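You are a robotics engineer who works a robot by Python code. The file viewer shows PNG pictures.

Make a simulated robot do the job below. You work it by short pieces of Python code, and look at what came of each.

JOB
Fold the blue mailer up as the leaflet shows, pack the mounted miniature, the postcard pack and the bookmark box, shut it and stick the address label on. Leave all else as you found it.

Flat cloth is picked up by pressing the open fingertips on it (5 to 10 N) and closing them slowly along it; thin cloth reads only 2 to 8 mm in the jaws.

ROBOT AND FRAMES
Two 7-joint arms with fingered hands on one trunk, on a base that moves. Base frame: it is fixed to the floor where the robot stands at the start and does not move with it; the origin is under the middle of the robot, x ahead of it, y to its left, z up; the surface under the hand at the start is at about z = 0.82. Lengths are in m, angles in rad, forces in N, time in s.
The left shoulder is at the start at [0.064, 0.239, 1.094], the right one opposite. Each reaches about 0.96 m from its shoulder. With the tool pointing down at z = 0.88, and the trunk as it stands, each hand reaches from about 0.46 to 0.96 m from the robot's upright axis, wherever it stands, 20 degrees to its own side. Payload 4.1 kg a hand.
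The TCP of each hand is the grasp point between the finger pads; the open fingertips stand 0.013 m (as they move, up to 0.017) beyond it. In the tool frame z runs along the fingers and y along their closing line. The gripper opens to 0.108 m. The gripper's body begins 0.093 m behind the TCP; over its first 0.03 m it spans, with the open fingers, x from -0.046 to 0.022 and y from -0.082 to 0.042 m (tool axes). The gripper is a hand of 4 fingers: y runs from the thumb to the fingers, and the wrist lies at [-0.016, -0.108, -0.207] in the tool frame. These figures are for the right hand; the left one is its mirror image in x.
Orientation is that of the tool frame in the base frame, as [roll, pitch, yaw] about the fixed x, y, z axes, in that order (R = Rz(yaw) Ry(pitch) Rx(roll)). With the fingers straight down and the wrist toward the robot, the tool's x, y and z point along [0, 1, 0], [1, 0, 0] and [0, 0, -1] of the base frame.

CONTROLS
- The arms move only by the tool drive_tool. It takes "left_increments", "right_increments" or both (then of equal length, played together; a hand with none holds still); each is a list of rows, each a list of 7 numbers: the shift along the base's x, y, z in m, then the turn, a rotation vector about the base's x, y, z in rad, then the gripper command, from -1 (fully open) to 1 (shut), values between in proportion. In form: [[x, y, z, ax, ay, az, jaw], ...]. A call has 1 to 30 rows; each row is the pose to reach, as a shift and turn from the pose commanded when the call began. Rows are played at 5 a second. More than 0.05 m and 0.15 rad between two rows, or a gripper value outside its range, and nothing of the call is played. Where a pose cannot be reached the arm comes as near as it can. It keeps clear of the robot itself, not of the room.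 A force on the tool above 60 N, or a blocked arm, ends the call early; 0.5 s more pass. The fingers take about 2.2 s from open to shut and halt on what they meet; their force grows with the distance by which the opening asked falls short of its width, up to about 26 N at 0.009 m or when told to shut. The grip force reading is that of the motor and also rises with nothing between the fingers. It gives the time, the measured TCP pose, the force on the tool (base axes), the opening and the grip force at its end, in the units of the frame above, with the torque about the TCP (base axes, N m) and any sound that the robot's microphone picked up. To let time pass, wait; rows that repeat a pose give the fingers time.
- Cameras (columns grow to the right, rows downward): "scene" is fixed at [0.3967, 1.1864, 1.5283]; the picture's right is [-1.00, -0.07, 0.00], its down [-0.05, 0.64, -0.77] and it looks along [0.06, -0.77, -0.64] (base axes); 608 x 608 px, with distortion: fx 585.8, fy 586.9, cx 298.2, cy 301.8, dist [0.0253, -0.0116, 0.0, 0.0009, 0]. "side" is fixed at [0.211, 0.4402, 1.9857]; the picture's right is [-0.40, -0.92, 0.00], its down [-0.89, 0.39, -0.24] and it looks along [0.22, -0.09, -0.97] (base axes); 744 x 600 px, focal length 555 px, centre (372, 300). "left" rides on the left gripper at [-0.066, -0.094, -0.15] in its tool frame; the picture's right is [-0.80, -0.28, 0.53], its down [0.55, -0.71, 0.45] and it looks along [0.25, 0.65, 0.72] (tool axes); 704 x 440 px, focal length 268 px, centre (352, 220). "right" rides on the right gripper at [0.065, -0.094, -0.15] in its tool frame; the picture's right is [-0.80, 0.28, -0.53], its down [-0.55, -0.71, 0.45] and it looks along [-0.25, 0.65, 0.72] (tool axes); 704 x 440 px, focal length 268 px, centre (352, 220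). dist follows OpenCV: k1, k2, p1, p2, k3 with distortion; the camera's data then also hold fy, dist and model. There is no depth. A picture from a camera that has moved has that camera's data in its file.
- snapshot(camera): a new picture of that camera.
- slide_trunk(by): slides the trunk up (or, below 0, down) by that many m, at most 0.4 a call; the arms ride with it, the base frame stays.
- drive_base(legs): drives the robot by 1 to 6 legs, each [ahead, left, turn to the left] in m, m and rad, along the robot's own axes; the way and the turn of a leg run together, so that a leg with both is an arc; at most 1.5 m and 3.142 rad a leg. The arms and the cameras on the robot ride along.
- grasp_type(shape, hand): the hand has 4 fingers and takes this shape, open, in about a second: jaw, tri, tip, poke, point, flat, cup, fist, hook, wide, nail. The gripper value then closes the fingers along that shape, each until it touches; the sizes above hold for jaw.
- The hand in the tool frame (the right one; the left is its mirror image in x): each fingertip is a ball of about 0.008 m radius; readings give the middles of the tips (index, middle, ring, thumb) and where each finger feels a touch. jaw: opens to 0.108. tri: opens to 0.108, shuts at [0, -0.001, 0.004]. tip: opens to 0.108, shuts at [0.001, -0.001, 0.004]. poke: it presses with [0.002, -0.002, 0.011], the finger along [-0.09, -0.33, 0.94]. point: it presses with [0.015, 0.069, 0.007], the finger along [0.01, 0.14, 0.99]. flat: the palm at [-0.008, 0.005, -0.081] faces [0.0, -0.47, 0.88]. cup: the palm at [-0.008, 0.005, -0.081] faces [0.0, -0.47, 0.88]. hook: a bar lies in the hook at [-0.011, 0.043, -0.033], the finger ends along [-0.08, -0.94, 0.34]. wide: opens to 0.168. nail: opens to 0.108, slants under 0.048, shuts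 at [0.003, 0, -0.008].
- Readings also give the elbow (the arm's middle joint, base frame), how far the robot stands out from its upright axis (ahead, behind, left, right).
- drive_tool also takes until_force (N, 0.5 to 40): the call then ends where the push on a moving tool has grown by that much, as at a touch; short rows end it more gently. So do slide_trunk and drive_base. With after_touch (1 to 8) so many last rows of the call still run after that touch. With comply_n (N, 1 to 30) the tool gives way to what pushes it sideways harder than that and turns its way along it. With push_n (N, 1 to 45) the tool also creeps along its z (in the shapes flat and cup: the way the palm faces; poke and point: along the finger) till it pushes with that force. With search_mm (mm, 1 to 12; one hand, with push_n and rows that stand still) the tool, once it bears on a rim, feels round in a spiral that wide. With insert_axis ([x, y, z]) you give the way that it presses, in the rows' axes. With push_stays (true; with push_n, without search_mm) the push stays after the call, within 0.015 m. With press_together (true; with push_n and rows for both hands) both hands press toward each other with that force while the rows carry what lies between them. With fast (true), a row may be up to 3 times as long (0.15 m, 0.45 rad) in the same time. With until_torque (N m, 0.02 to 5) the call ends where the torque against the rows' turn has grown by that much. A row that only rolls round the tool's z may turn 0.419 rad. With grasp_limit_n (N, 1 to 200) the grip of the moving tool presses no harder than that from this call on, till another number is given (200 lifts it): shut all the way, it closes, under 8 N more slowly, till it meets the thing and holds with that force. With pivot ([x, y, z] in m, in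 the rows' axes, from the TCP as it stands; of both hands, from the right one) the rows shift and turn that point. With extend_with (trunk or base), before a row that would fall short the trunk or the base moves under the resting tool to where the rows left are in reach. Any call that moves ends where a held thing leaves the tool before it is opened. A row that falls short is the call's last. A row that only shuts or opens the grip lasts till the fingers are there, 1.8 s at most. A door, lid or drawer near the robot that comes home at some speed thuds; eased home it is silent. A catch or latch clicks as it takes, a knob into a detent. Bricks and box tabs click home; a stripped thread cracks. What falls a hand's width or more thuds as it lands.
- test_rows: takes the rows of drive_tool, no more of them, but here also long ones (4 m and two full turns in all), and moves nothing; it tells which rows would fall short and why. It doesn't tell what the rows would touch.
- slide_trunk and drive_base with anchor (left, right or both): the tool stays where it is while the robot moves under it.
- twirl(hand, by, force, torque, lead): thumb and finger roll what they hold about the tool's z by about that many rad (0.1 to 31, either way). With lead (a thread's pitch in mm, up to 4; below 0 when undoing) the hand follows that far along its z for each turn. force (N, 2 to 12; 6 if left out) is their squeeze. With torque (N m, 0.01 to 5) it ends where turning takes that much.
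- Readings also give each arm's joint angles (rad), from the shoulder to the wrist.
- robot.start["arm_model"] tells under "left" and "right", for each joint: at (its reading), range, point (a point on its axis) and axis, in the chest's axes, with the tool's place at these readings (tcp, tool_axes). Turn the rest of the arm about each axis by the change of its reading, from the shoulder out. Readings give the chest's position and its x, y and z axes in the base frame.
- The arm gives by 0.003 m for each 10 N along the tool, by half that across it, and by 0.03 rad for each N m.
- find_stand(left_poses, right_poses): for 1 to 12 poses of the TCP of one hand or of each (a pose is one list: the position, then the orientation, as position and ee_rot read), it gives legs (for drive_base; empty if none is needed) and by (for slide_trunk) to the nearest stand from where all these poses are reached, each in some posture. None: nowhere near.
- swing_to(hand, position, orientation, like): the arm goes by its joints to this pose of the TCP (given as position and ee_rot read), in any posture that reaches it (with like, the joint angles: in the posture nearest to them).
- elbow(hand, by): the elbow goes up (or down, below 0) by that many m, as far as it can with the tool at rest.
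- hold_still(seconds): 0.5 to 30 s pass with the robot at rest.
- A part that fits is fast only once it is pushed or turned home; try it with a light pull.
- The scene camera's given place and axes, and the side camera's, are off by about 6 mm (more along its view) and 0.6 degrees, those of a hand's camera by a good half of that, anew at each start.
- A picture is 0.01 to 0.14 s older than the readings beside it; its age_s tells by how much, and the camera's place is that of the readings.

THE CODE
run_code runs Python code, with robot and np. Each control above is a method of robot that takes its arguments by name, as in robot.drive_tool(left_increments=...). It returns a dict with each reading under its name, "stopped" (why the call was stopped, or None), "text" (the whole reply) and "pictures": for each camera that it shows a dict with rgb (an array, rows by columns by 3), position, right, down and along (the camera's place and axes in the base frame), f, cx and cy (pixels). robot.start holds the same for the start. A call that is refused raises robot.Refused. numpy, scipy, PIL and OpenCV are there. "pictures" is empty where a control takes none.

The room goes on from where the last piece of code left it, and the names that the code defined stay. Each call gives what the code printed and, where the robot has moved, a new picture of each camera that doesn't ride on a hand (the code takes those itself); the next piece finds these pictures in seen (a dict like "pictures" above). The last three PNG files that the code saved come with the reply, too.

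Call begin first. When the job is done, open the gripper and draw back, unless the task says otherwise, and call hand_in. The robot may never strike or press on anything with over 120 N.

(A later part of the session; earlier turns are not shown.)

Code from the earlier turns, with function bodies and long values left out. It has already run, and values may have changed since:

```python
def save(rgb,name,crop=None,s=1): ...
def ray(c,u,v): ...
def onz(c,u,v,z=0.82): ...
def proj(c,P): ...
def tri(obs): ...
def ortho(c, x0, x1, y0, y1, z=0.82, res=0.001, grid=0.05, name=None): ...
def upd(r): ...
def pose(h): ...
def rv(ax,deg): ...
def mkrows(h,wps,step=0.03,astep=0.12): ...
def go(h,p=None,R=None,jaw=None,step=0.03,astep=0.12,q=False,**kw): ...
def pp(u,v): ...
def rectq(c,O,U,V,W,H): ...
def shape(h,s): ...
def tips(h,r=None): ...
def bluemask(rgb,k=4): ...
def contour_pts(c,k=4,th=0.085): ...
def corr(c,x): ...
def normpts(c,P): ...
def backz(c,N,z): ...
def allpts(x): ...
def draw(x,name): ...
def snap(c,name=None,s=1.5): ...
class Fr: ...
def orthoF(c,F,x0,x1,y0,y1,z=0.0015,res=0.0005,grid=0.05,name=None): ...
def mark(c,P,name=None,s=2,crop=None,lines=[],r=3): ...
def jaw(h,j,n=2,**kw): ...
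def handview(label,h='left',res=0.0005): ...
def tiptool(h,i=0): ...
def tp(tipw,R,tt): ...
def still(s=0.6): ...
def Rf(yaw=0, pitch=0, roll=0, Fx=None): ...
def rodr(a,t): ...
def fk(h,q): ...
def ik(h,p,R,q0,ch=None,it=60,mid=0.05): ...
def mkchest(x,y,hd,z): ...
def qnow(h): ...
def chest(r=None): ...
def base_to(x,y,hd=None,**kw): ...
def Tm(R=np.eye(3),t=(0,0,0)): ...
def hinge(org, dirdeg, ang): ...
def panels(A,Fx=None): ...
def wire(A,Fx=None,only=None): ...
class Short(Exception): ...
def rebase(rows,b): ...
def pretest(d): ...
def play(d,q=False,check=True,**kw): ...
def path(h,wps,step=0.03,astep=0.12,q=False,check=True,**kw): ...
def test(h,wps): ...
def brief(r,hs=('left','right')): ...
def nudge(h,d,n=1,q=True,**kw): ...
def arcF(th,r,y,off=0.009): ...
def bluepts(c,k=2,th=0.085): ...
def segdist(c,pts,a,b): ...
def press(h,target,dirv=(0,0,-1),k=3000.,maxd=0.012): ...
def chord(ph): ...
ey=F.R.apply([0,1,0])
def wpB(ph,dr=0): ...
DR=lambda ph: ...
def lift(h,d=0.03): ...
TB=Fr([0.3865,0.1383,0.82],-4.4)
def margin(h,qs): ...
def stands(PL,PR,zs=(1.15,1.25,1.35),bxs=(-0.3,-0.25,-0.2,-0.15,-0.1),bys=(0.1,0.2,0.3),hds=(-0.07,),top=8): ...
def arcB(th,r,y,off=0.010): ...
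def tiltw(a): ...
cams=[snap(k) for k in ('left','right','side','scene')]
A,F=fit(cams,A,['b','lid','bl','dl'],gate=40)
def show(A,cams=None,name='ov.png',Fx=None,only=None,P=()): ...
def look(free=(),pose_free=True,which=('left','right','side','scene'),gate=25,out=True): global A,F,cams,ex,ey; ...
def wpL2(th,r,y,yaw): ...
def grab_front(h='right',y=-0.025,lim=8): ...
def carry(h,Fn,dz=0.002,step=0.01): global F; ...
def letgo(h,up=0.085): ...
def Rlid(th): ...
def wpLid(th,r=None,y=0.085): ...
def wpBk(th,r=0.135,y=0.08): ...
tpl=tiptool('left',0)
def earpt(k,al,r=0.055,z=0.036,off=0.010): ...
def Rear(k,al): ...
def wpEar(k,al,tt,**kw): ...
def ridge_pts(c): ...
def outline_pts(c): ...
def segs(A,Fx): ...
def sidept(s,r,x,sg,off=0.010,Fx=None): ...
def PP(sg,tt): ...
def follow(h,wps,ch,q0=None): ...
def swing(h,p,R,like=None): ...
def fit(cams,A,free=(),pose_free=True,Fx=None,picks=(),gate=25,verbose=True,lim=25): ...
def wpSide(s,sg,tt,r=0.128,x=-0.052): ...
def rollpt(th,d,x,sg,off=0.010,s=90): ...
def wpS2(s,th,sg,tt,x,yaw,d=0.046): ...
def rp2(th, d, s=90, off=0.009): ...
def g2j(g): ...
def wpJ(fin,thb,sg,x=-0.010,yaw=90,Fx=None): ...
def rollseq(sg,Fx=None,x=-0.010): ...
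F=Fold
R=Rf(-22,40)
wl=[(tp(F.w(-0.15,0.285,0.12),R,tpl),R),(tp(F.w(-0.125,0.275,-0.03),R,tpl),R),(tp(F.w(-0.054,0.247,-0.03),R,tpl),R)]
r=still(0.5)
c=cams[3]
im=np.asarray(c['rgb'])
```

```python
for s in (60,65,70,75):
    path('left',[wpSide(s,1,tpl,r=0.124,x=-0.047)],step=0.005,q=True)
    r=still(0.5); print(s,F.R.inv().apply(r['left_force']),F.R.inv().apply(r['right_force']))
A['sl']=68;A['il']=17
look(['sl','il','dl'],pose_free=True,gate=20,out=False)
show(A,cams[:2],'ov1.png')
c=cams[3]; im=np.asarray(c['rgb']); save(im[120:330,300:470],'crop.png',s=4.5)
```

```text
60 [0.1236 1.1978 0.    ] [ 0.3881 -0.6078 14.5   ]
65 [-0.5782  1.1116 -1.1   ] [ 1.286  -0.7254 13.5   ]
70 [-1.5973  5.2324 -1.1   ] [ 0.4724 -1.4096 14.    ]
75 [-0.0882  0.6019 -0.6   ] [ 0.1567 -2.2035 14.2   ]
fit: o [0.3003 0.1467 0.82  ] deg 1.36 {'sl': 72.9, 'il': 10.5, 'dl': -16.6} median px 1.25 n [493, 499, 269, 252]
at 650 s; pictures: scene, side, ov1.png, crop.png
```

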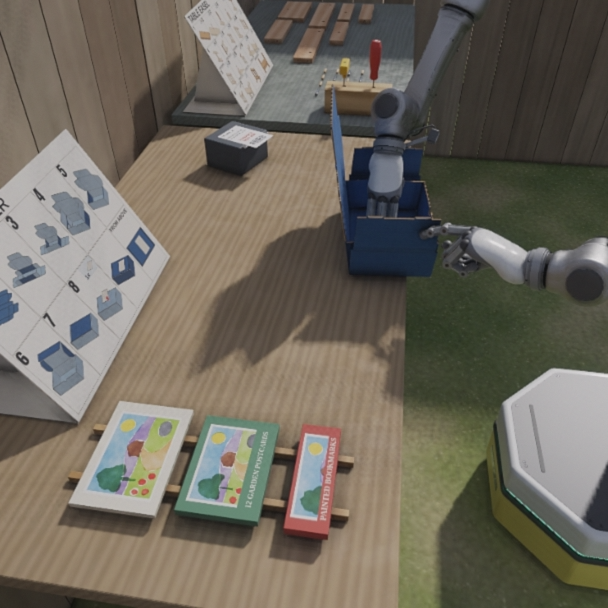

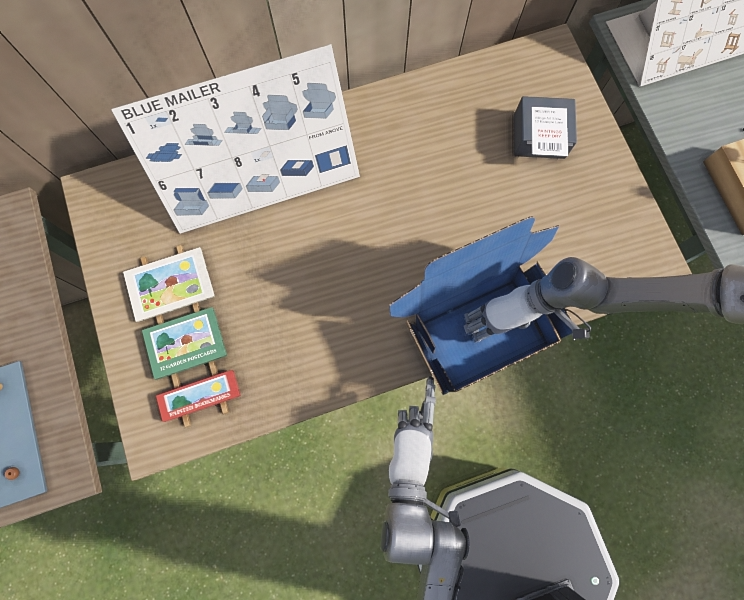

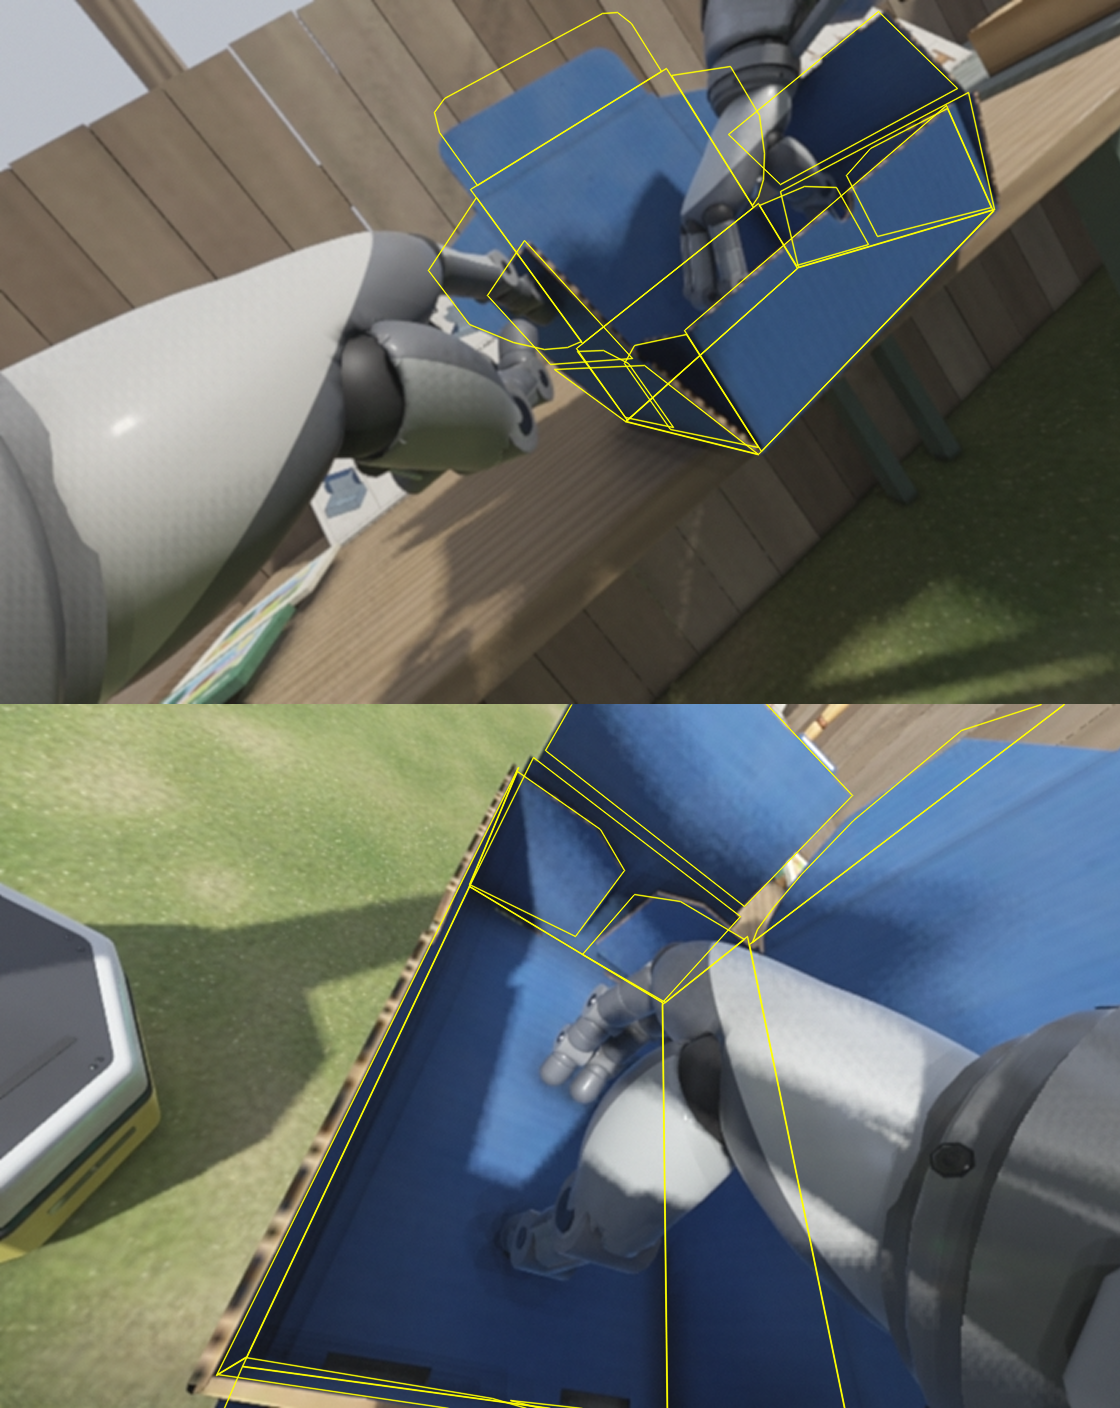

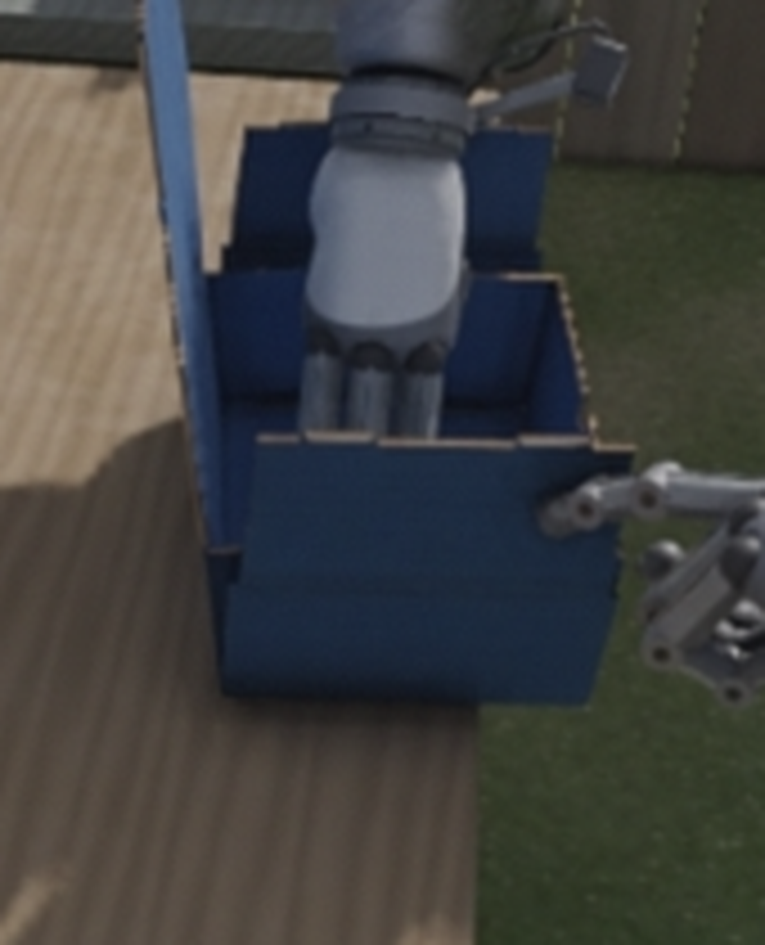

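```python
A['dl']=5;A['b']=83;A['lid']=-2
look(['b','lid','dl','dr','sl','il'],pose_free=True,gate=25,out=False)
for s in (82,90):
    path('left',[wpSide(s,1,tpl,r=0.124,x=-0.045)],step=0.006,q=True)
    r=still(0.5); print(s,F.R.inv().apply(r['left_force']),F.R.inv().apply(r['right_force']))
for th,x,yw in ((18,-0.04,40),(32,-0.038,50),(50,-0.035,60)):
    r=path('left',[wpS2(90,th,1,tpl,x,yw)],step=0.006,q=True); r=still(0.5); print(th,F.R.inv().apply(r['left_force']),F.R.inv().apply(r['right_force']),r['stopped'])
A['sl']=89;A['il']=50
look(['b','sl','il'],pose_free=True,gate=20)
```

```text
fit: o [0.3005 0.1466 0.82  ] deg 1.24 {'b': 83.4, 'lid': -2.3, 'dl': 3.6, 'dr': -1.3, 'sl': 73.2, 'il': 9.3} median px 0.64 n [497, 513, 318, 253]
82 [ 0.1978 -0.1043 -0.7   ] [-0.2301 -1.3954 13.8   ]
90 [-0.0784  1.0019 -0.5   ] [ 0.1913 -0.4042 14.5   ]
18 [0.73   1.3846 0.7   ] [ 0.0741 -1.2019 14.8   ] None
32 [1.0515 2.3779 1.5   ] [-0.1129 -0.5977 15.1   ] None
50 [-0.7589  1.9168  1.5   ] [-1.6535 -2.4649 13.9   ] None
fit: o [0.3005 0.1465 0.82  ] deg 1.19 {'b': 83.6, 'sl': 91.0, 'il': 44.9} median px 0.60 n [448, 517, 287, 191]
at 658 s; pictures: scene, side, ov1.png, ov2.png
```

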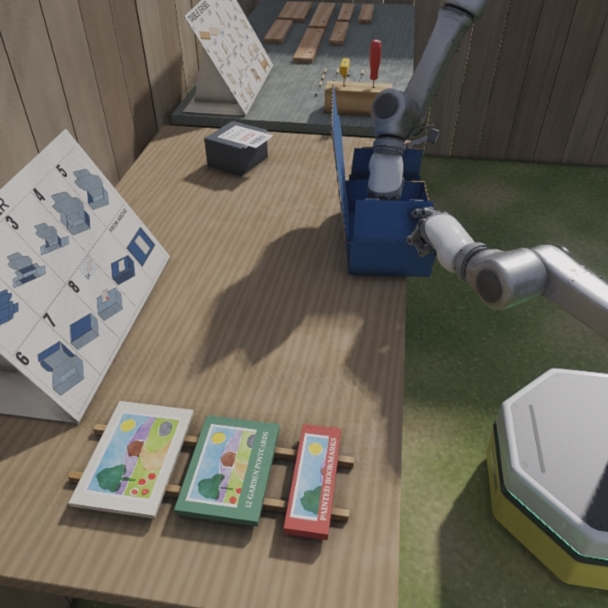

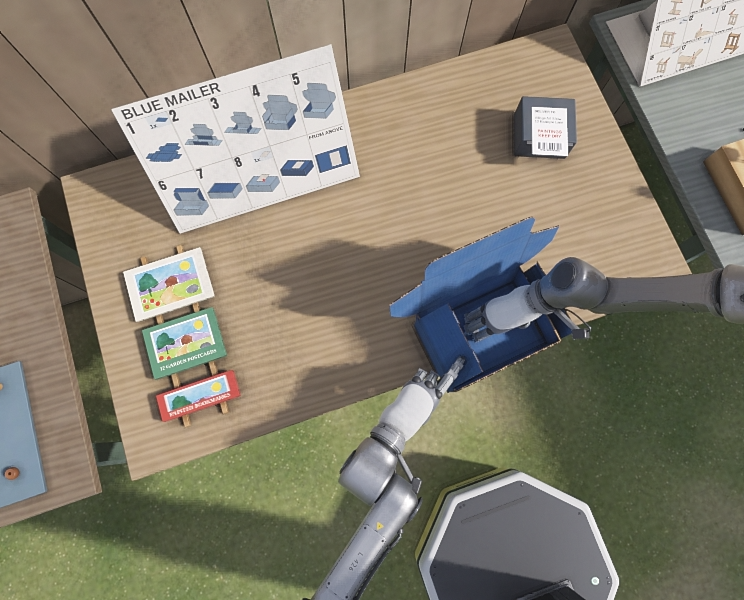

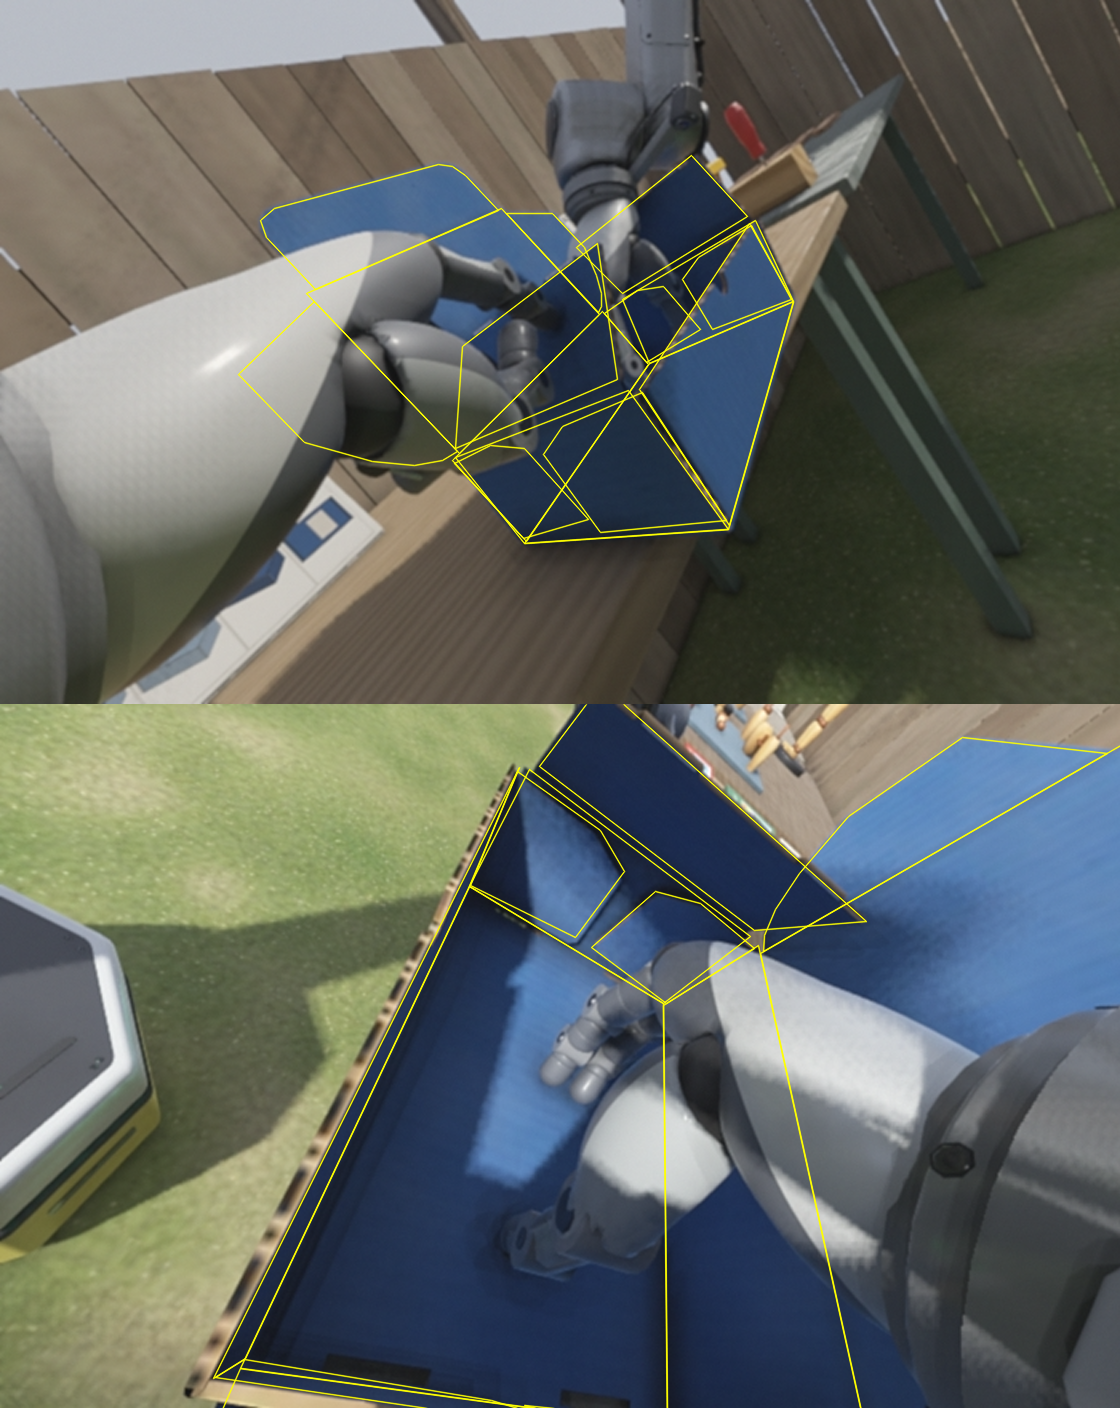

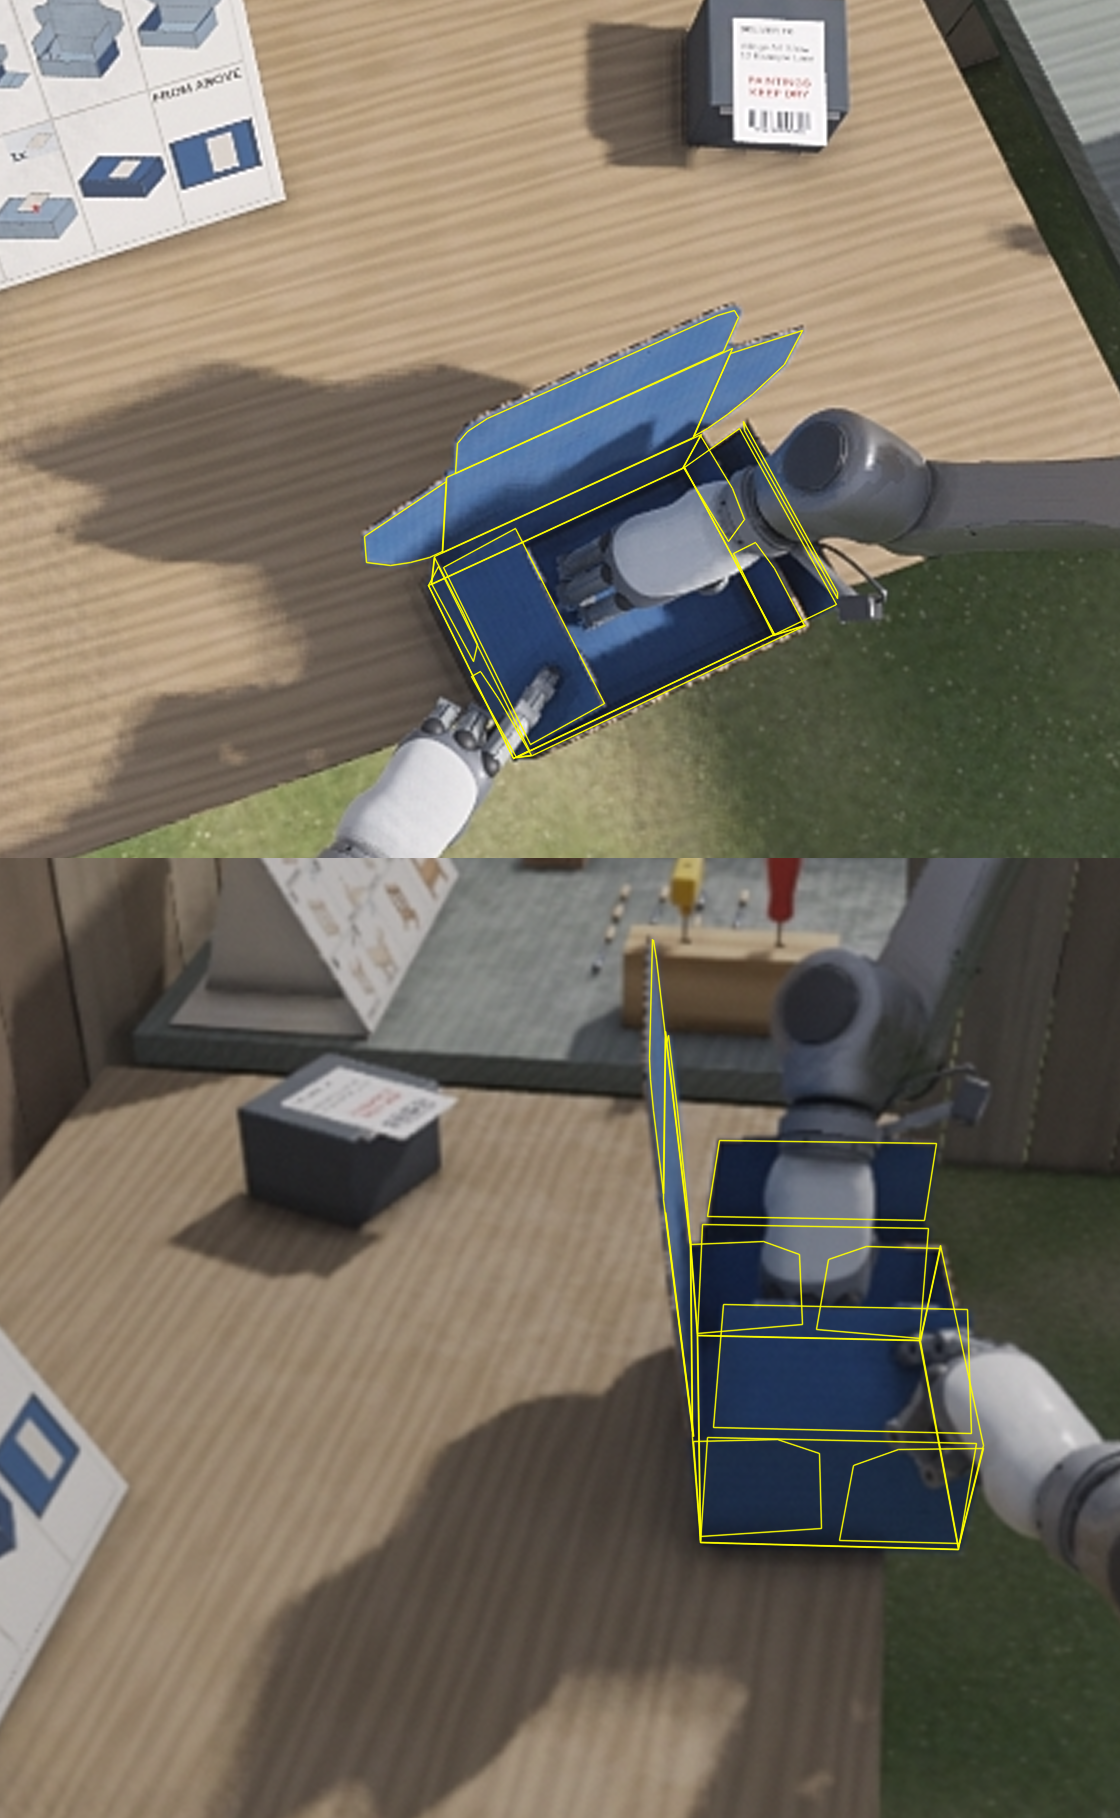

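```python
for th,x,yw in ((64,-0.033,62),(79,-0.031,64)):
    r=path('left',[wpS2(90,th,1,tpl,x,yw)],step=0.006,q=True); r=still(0.5); print(th,F.R.inv().apply(r['left_force']),F.R.inv().apply(r['right_force']),r['stopped'])
wps=[wpS2(90,60,1,tpl,-0.033,64),wpS2(85,45,1,tpl,-0.035,62),wpS2(70,35,1,tpl,-0.035,60),wpS2(56,25,1,tpl,-0.035,60),wpS2(48,12,1,tpl,-0.035,60)]
r=path('left',wps,step=0.012)
A['sl']=66;A['il']=38
look(['b','sl','il'],pose_free=True,gate=20)
R=Rf(-112,22)
wl=[(tp(F.w(0.0,0.27,0.10),Rf(-75,30),tpl),Rf(-75,30)),(tp(F.w(0.13,0.23,0.08),Rf(-100,22),tpl),Rf(-100,22)),(tp(F.w(0.125,0.10,0.055),R,tpl),R),(tp(F.w(0.088,0.10,0.055),R,tpl),R)]
print(test('left',wl))
es,qs,Ps=follow('left',wl,chest(),qnow('left')); print(es,qs,[TB.l(p) for p in Ps[-1]])
```

```text
64 [-1.8871  0.6394  2.2   ] [-0.2124 -0.5957 14.4   ] None
79 [-1.2769  1.1268  2.1   ] [-0.4394 -1.8913 14.4   ] None
t=664.7 stopped=None
 left pF=[-0.0481  0.2577  0.0535] F=[0.0, 0.0, 0.7] T=[0.02, 0.03, 0.0] gap=0.1037 ff=0.1 q=[ 0.51  1.27 -1.25  1.95  0.94  0.33  0.06]
  | right_touch: [[0.0128, 0.04, 0.012], [-0.0145, 0.0378, 0.012], -, [-0.0016, -0.0448, 0.0124]]
fit: o [0.3005 0.1466 0.82  ] deg 1.22 {'b': 83.5, 'sl': 67.5, 'il': 39.5} median px 0.45 n [357, 496, 356, 196]
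left hand would fall short: row 8, 9, 10, 11, 12, 13, 14, 15, 16 (row 8: the arm is stretched; short by 0.015 m and 0.035 rad; the last pose is in reach with the trunk moved by -0.2 m; with extend_with the robot looks for a place from which the rows are in reach)
False
[0.     0.0509 0.0756 0.0438] [[ 1.0165  1.276  -1.8367  1.4993  0.4126  0.7735  0.6894]
 [ 1.165   0.5671 -2.5356  0.2206  0.6864  1.6235  0.8992]
 [ 1.2174  0.3845 -2.5356  0.2206  0.6129  1.5818  0.8924]
 [ 1.1997  0.3831 -2.5356  0.2206  0.6137  1.588   0.8872]] [array([-0.6473,  0.1807,  0.437 ]), array([-0.627 ,  0.2502,  0.4504]), array([-0.5203,  0.2714,  0.4135]), array([-0.2794,  0.3113,  0.2988]), array([-0.1752,  0.334 ,  0.2706]), array([0.047 , 0.3225, 0.1992]), array([0.0344, 0.2775, 0.1703])]
at 665 s; pictures: scene, side, ov1.png, ov2.png
```

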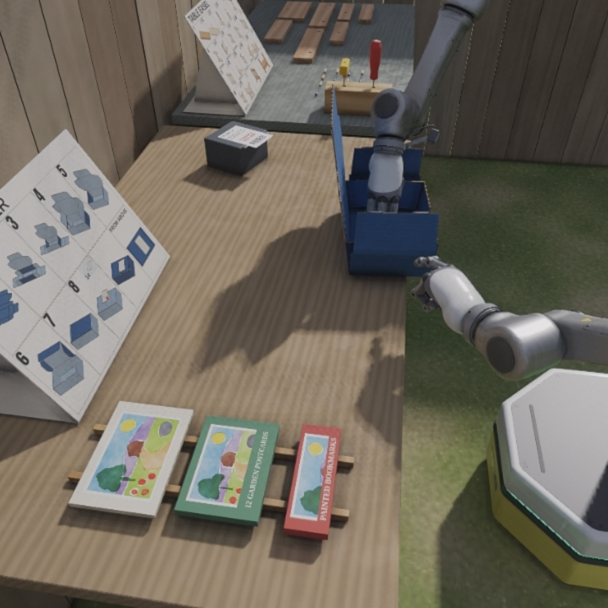

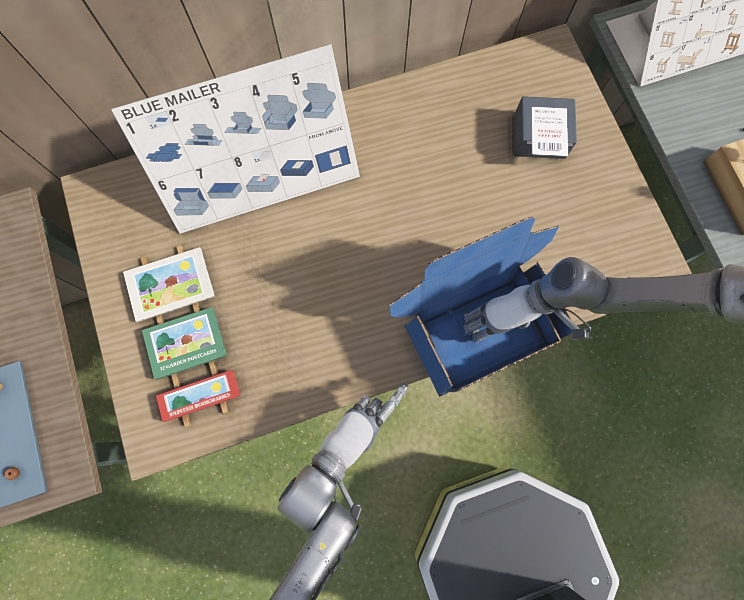

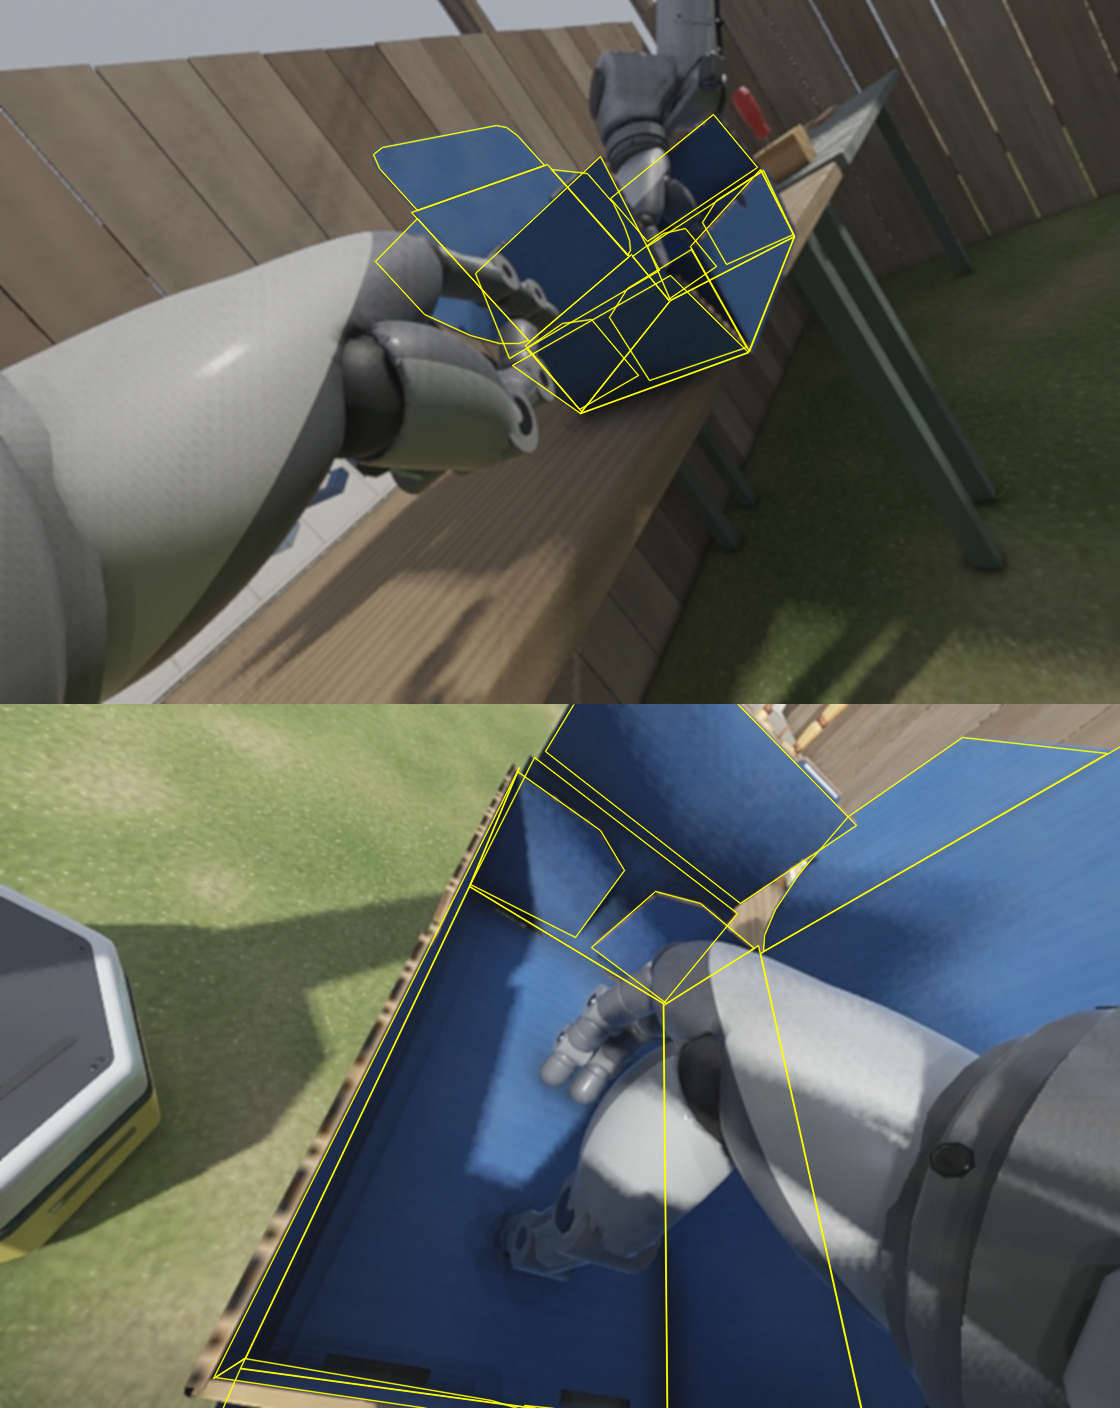

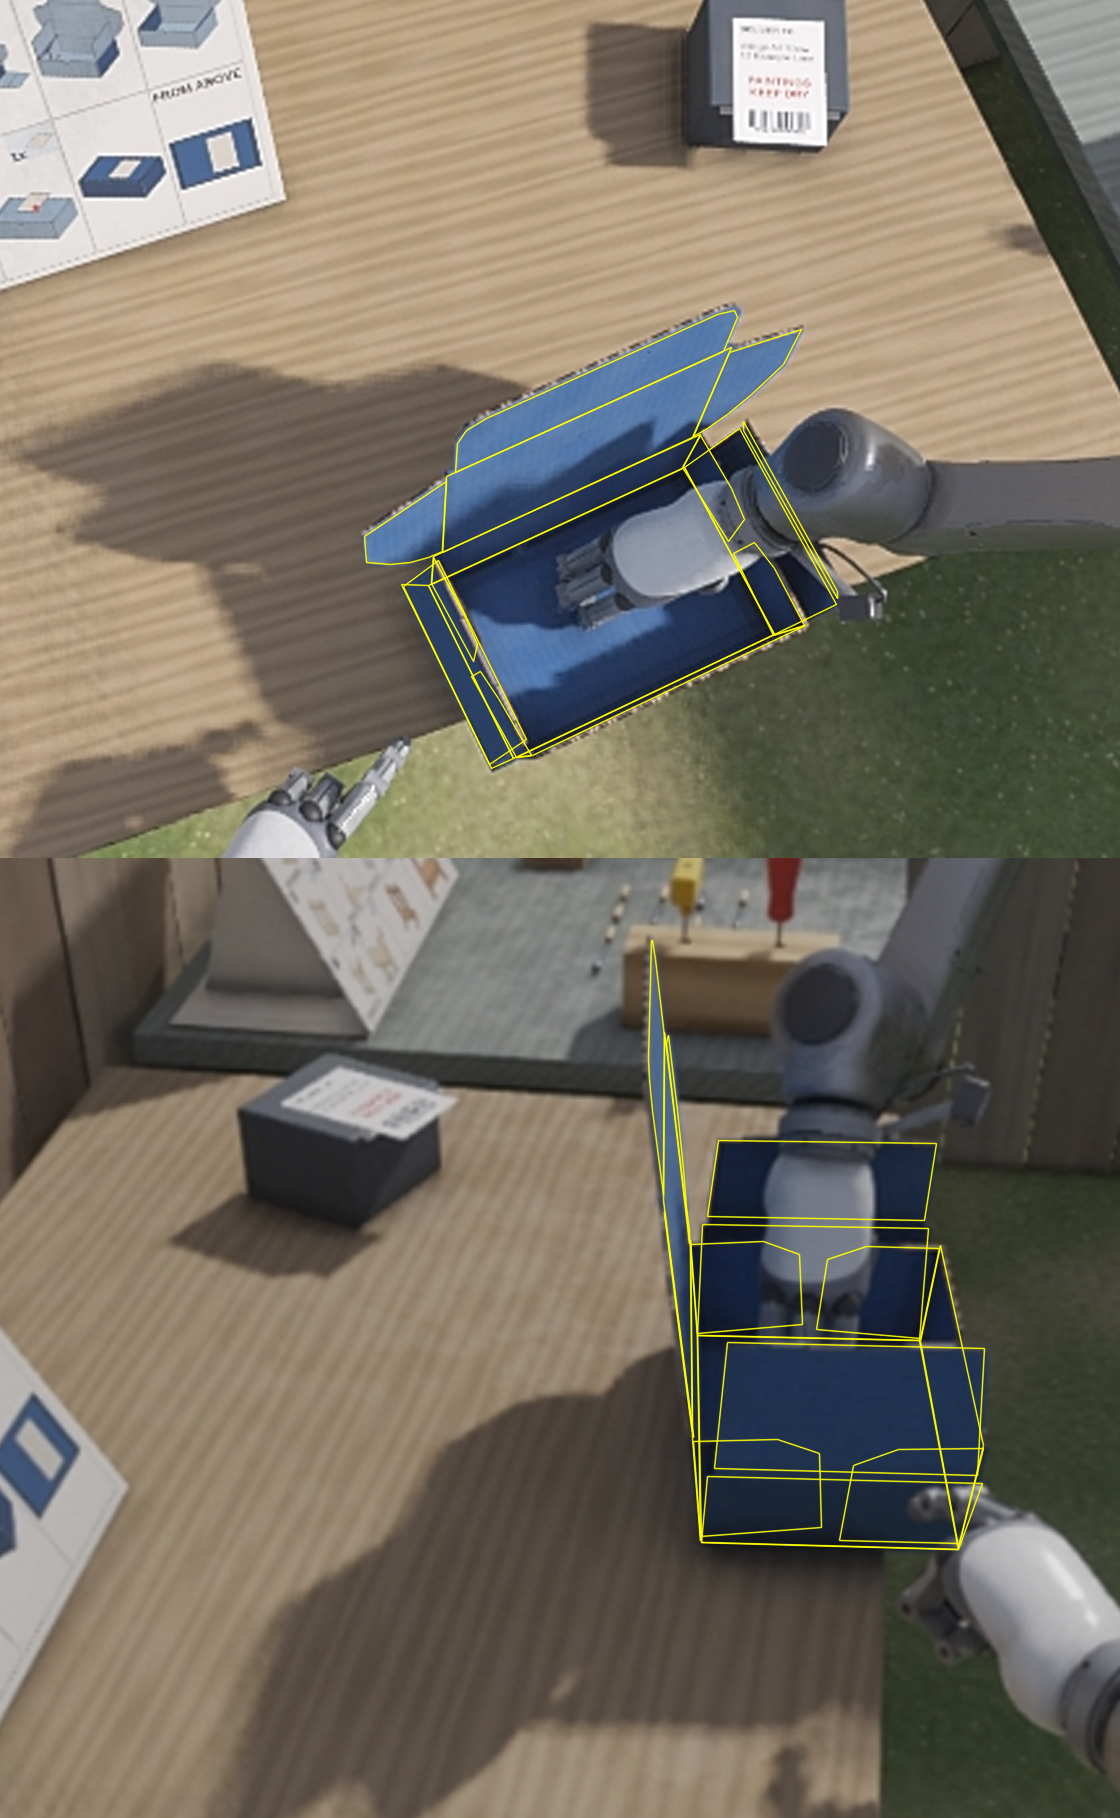

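```python
seq=rollseq(1)
p0,R0,j0=seq[0]
path('left',[(F.w(-0.03,0.27,0.125),Rf(-75,35))],q=True)
shape('left','jaw'); jaw('left',j0,2)
print(test('left',[(p0+ey*0.02,R0,j0)]+seq))
path('left',[(p0+ey*0.02,R0,j0),seq[0]],step=0.015)
print([np.round(F.l(t),4) for t in tips('left')])
print([np.round(tiptool('left',i),4) for i in range(4)])
look([],pose_free=True,gate=20)
```

```text
left jaw tips [[-0.0083, 0.0607, 0.0035], [0.0101, 0.0567, 0.0052], [0.0282, 0.0491, 0.0021], [0.0076, -0.0576, 0.0025]] gap 0.1031
every row is in reach
True
t=670.8 stopped=None
 left pF=[-0.0084  0.1906  0.1012] F=[0.8, -0.4, -0.7] T=[0.03, 0.0, -0.02] gap=0.0561 ff=0.0 q=[ 1.15  1.09 -1.86  1.51  0.34  0.81  0.75]
  | right_touch: [[0.0135, 0.0404, 0.0134], [-0.0139, 0.0385, 0.0122], -, [-0.0004, -0.0447, 0.0125]]
[array([-0.0182,  0.159 ,  0.118 ]), array([0.001 , 0.1593, 0.1177]), array([0.0197, 0.1603, 0.1216]), array([-0.0054,  0.2194,  0.0779])]
[array([-0.0098,  0.0356,  0.0041]), array([0.0094, 0.0351, 0.0042]), array([0.0281, 0.0365, 0.0004]), array([ 0.003 , -0.0369,  0.0028])]
fit: o [0.3005 0.1467 0.82  ] deg 1.23 {} median px 0.46 n [115, 486, 351, 202]
at 671 s; pictures: scene, side, ov1.png, ov2.png
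```

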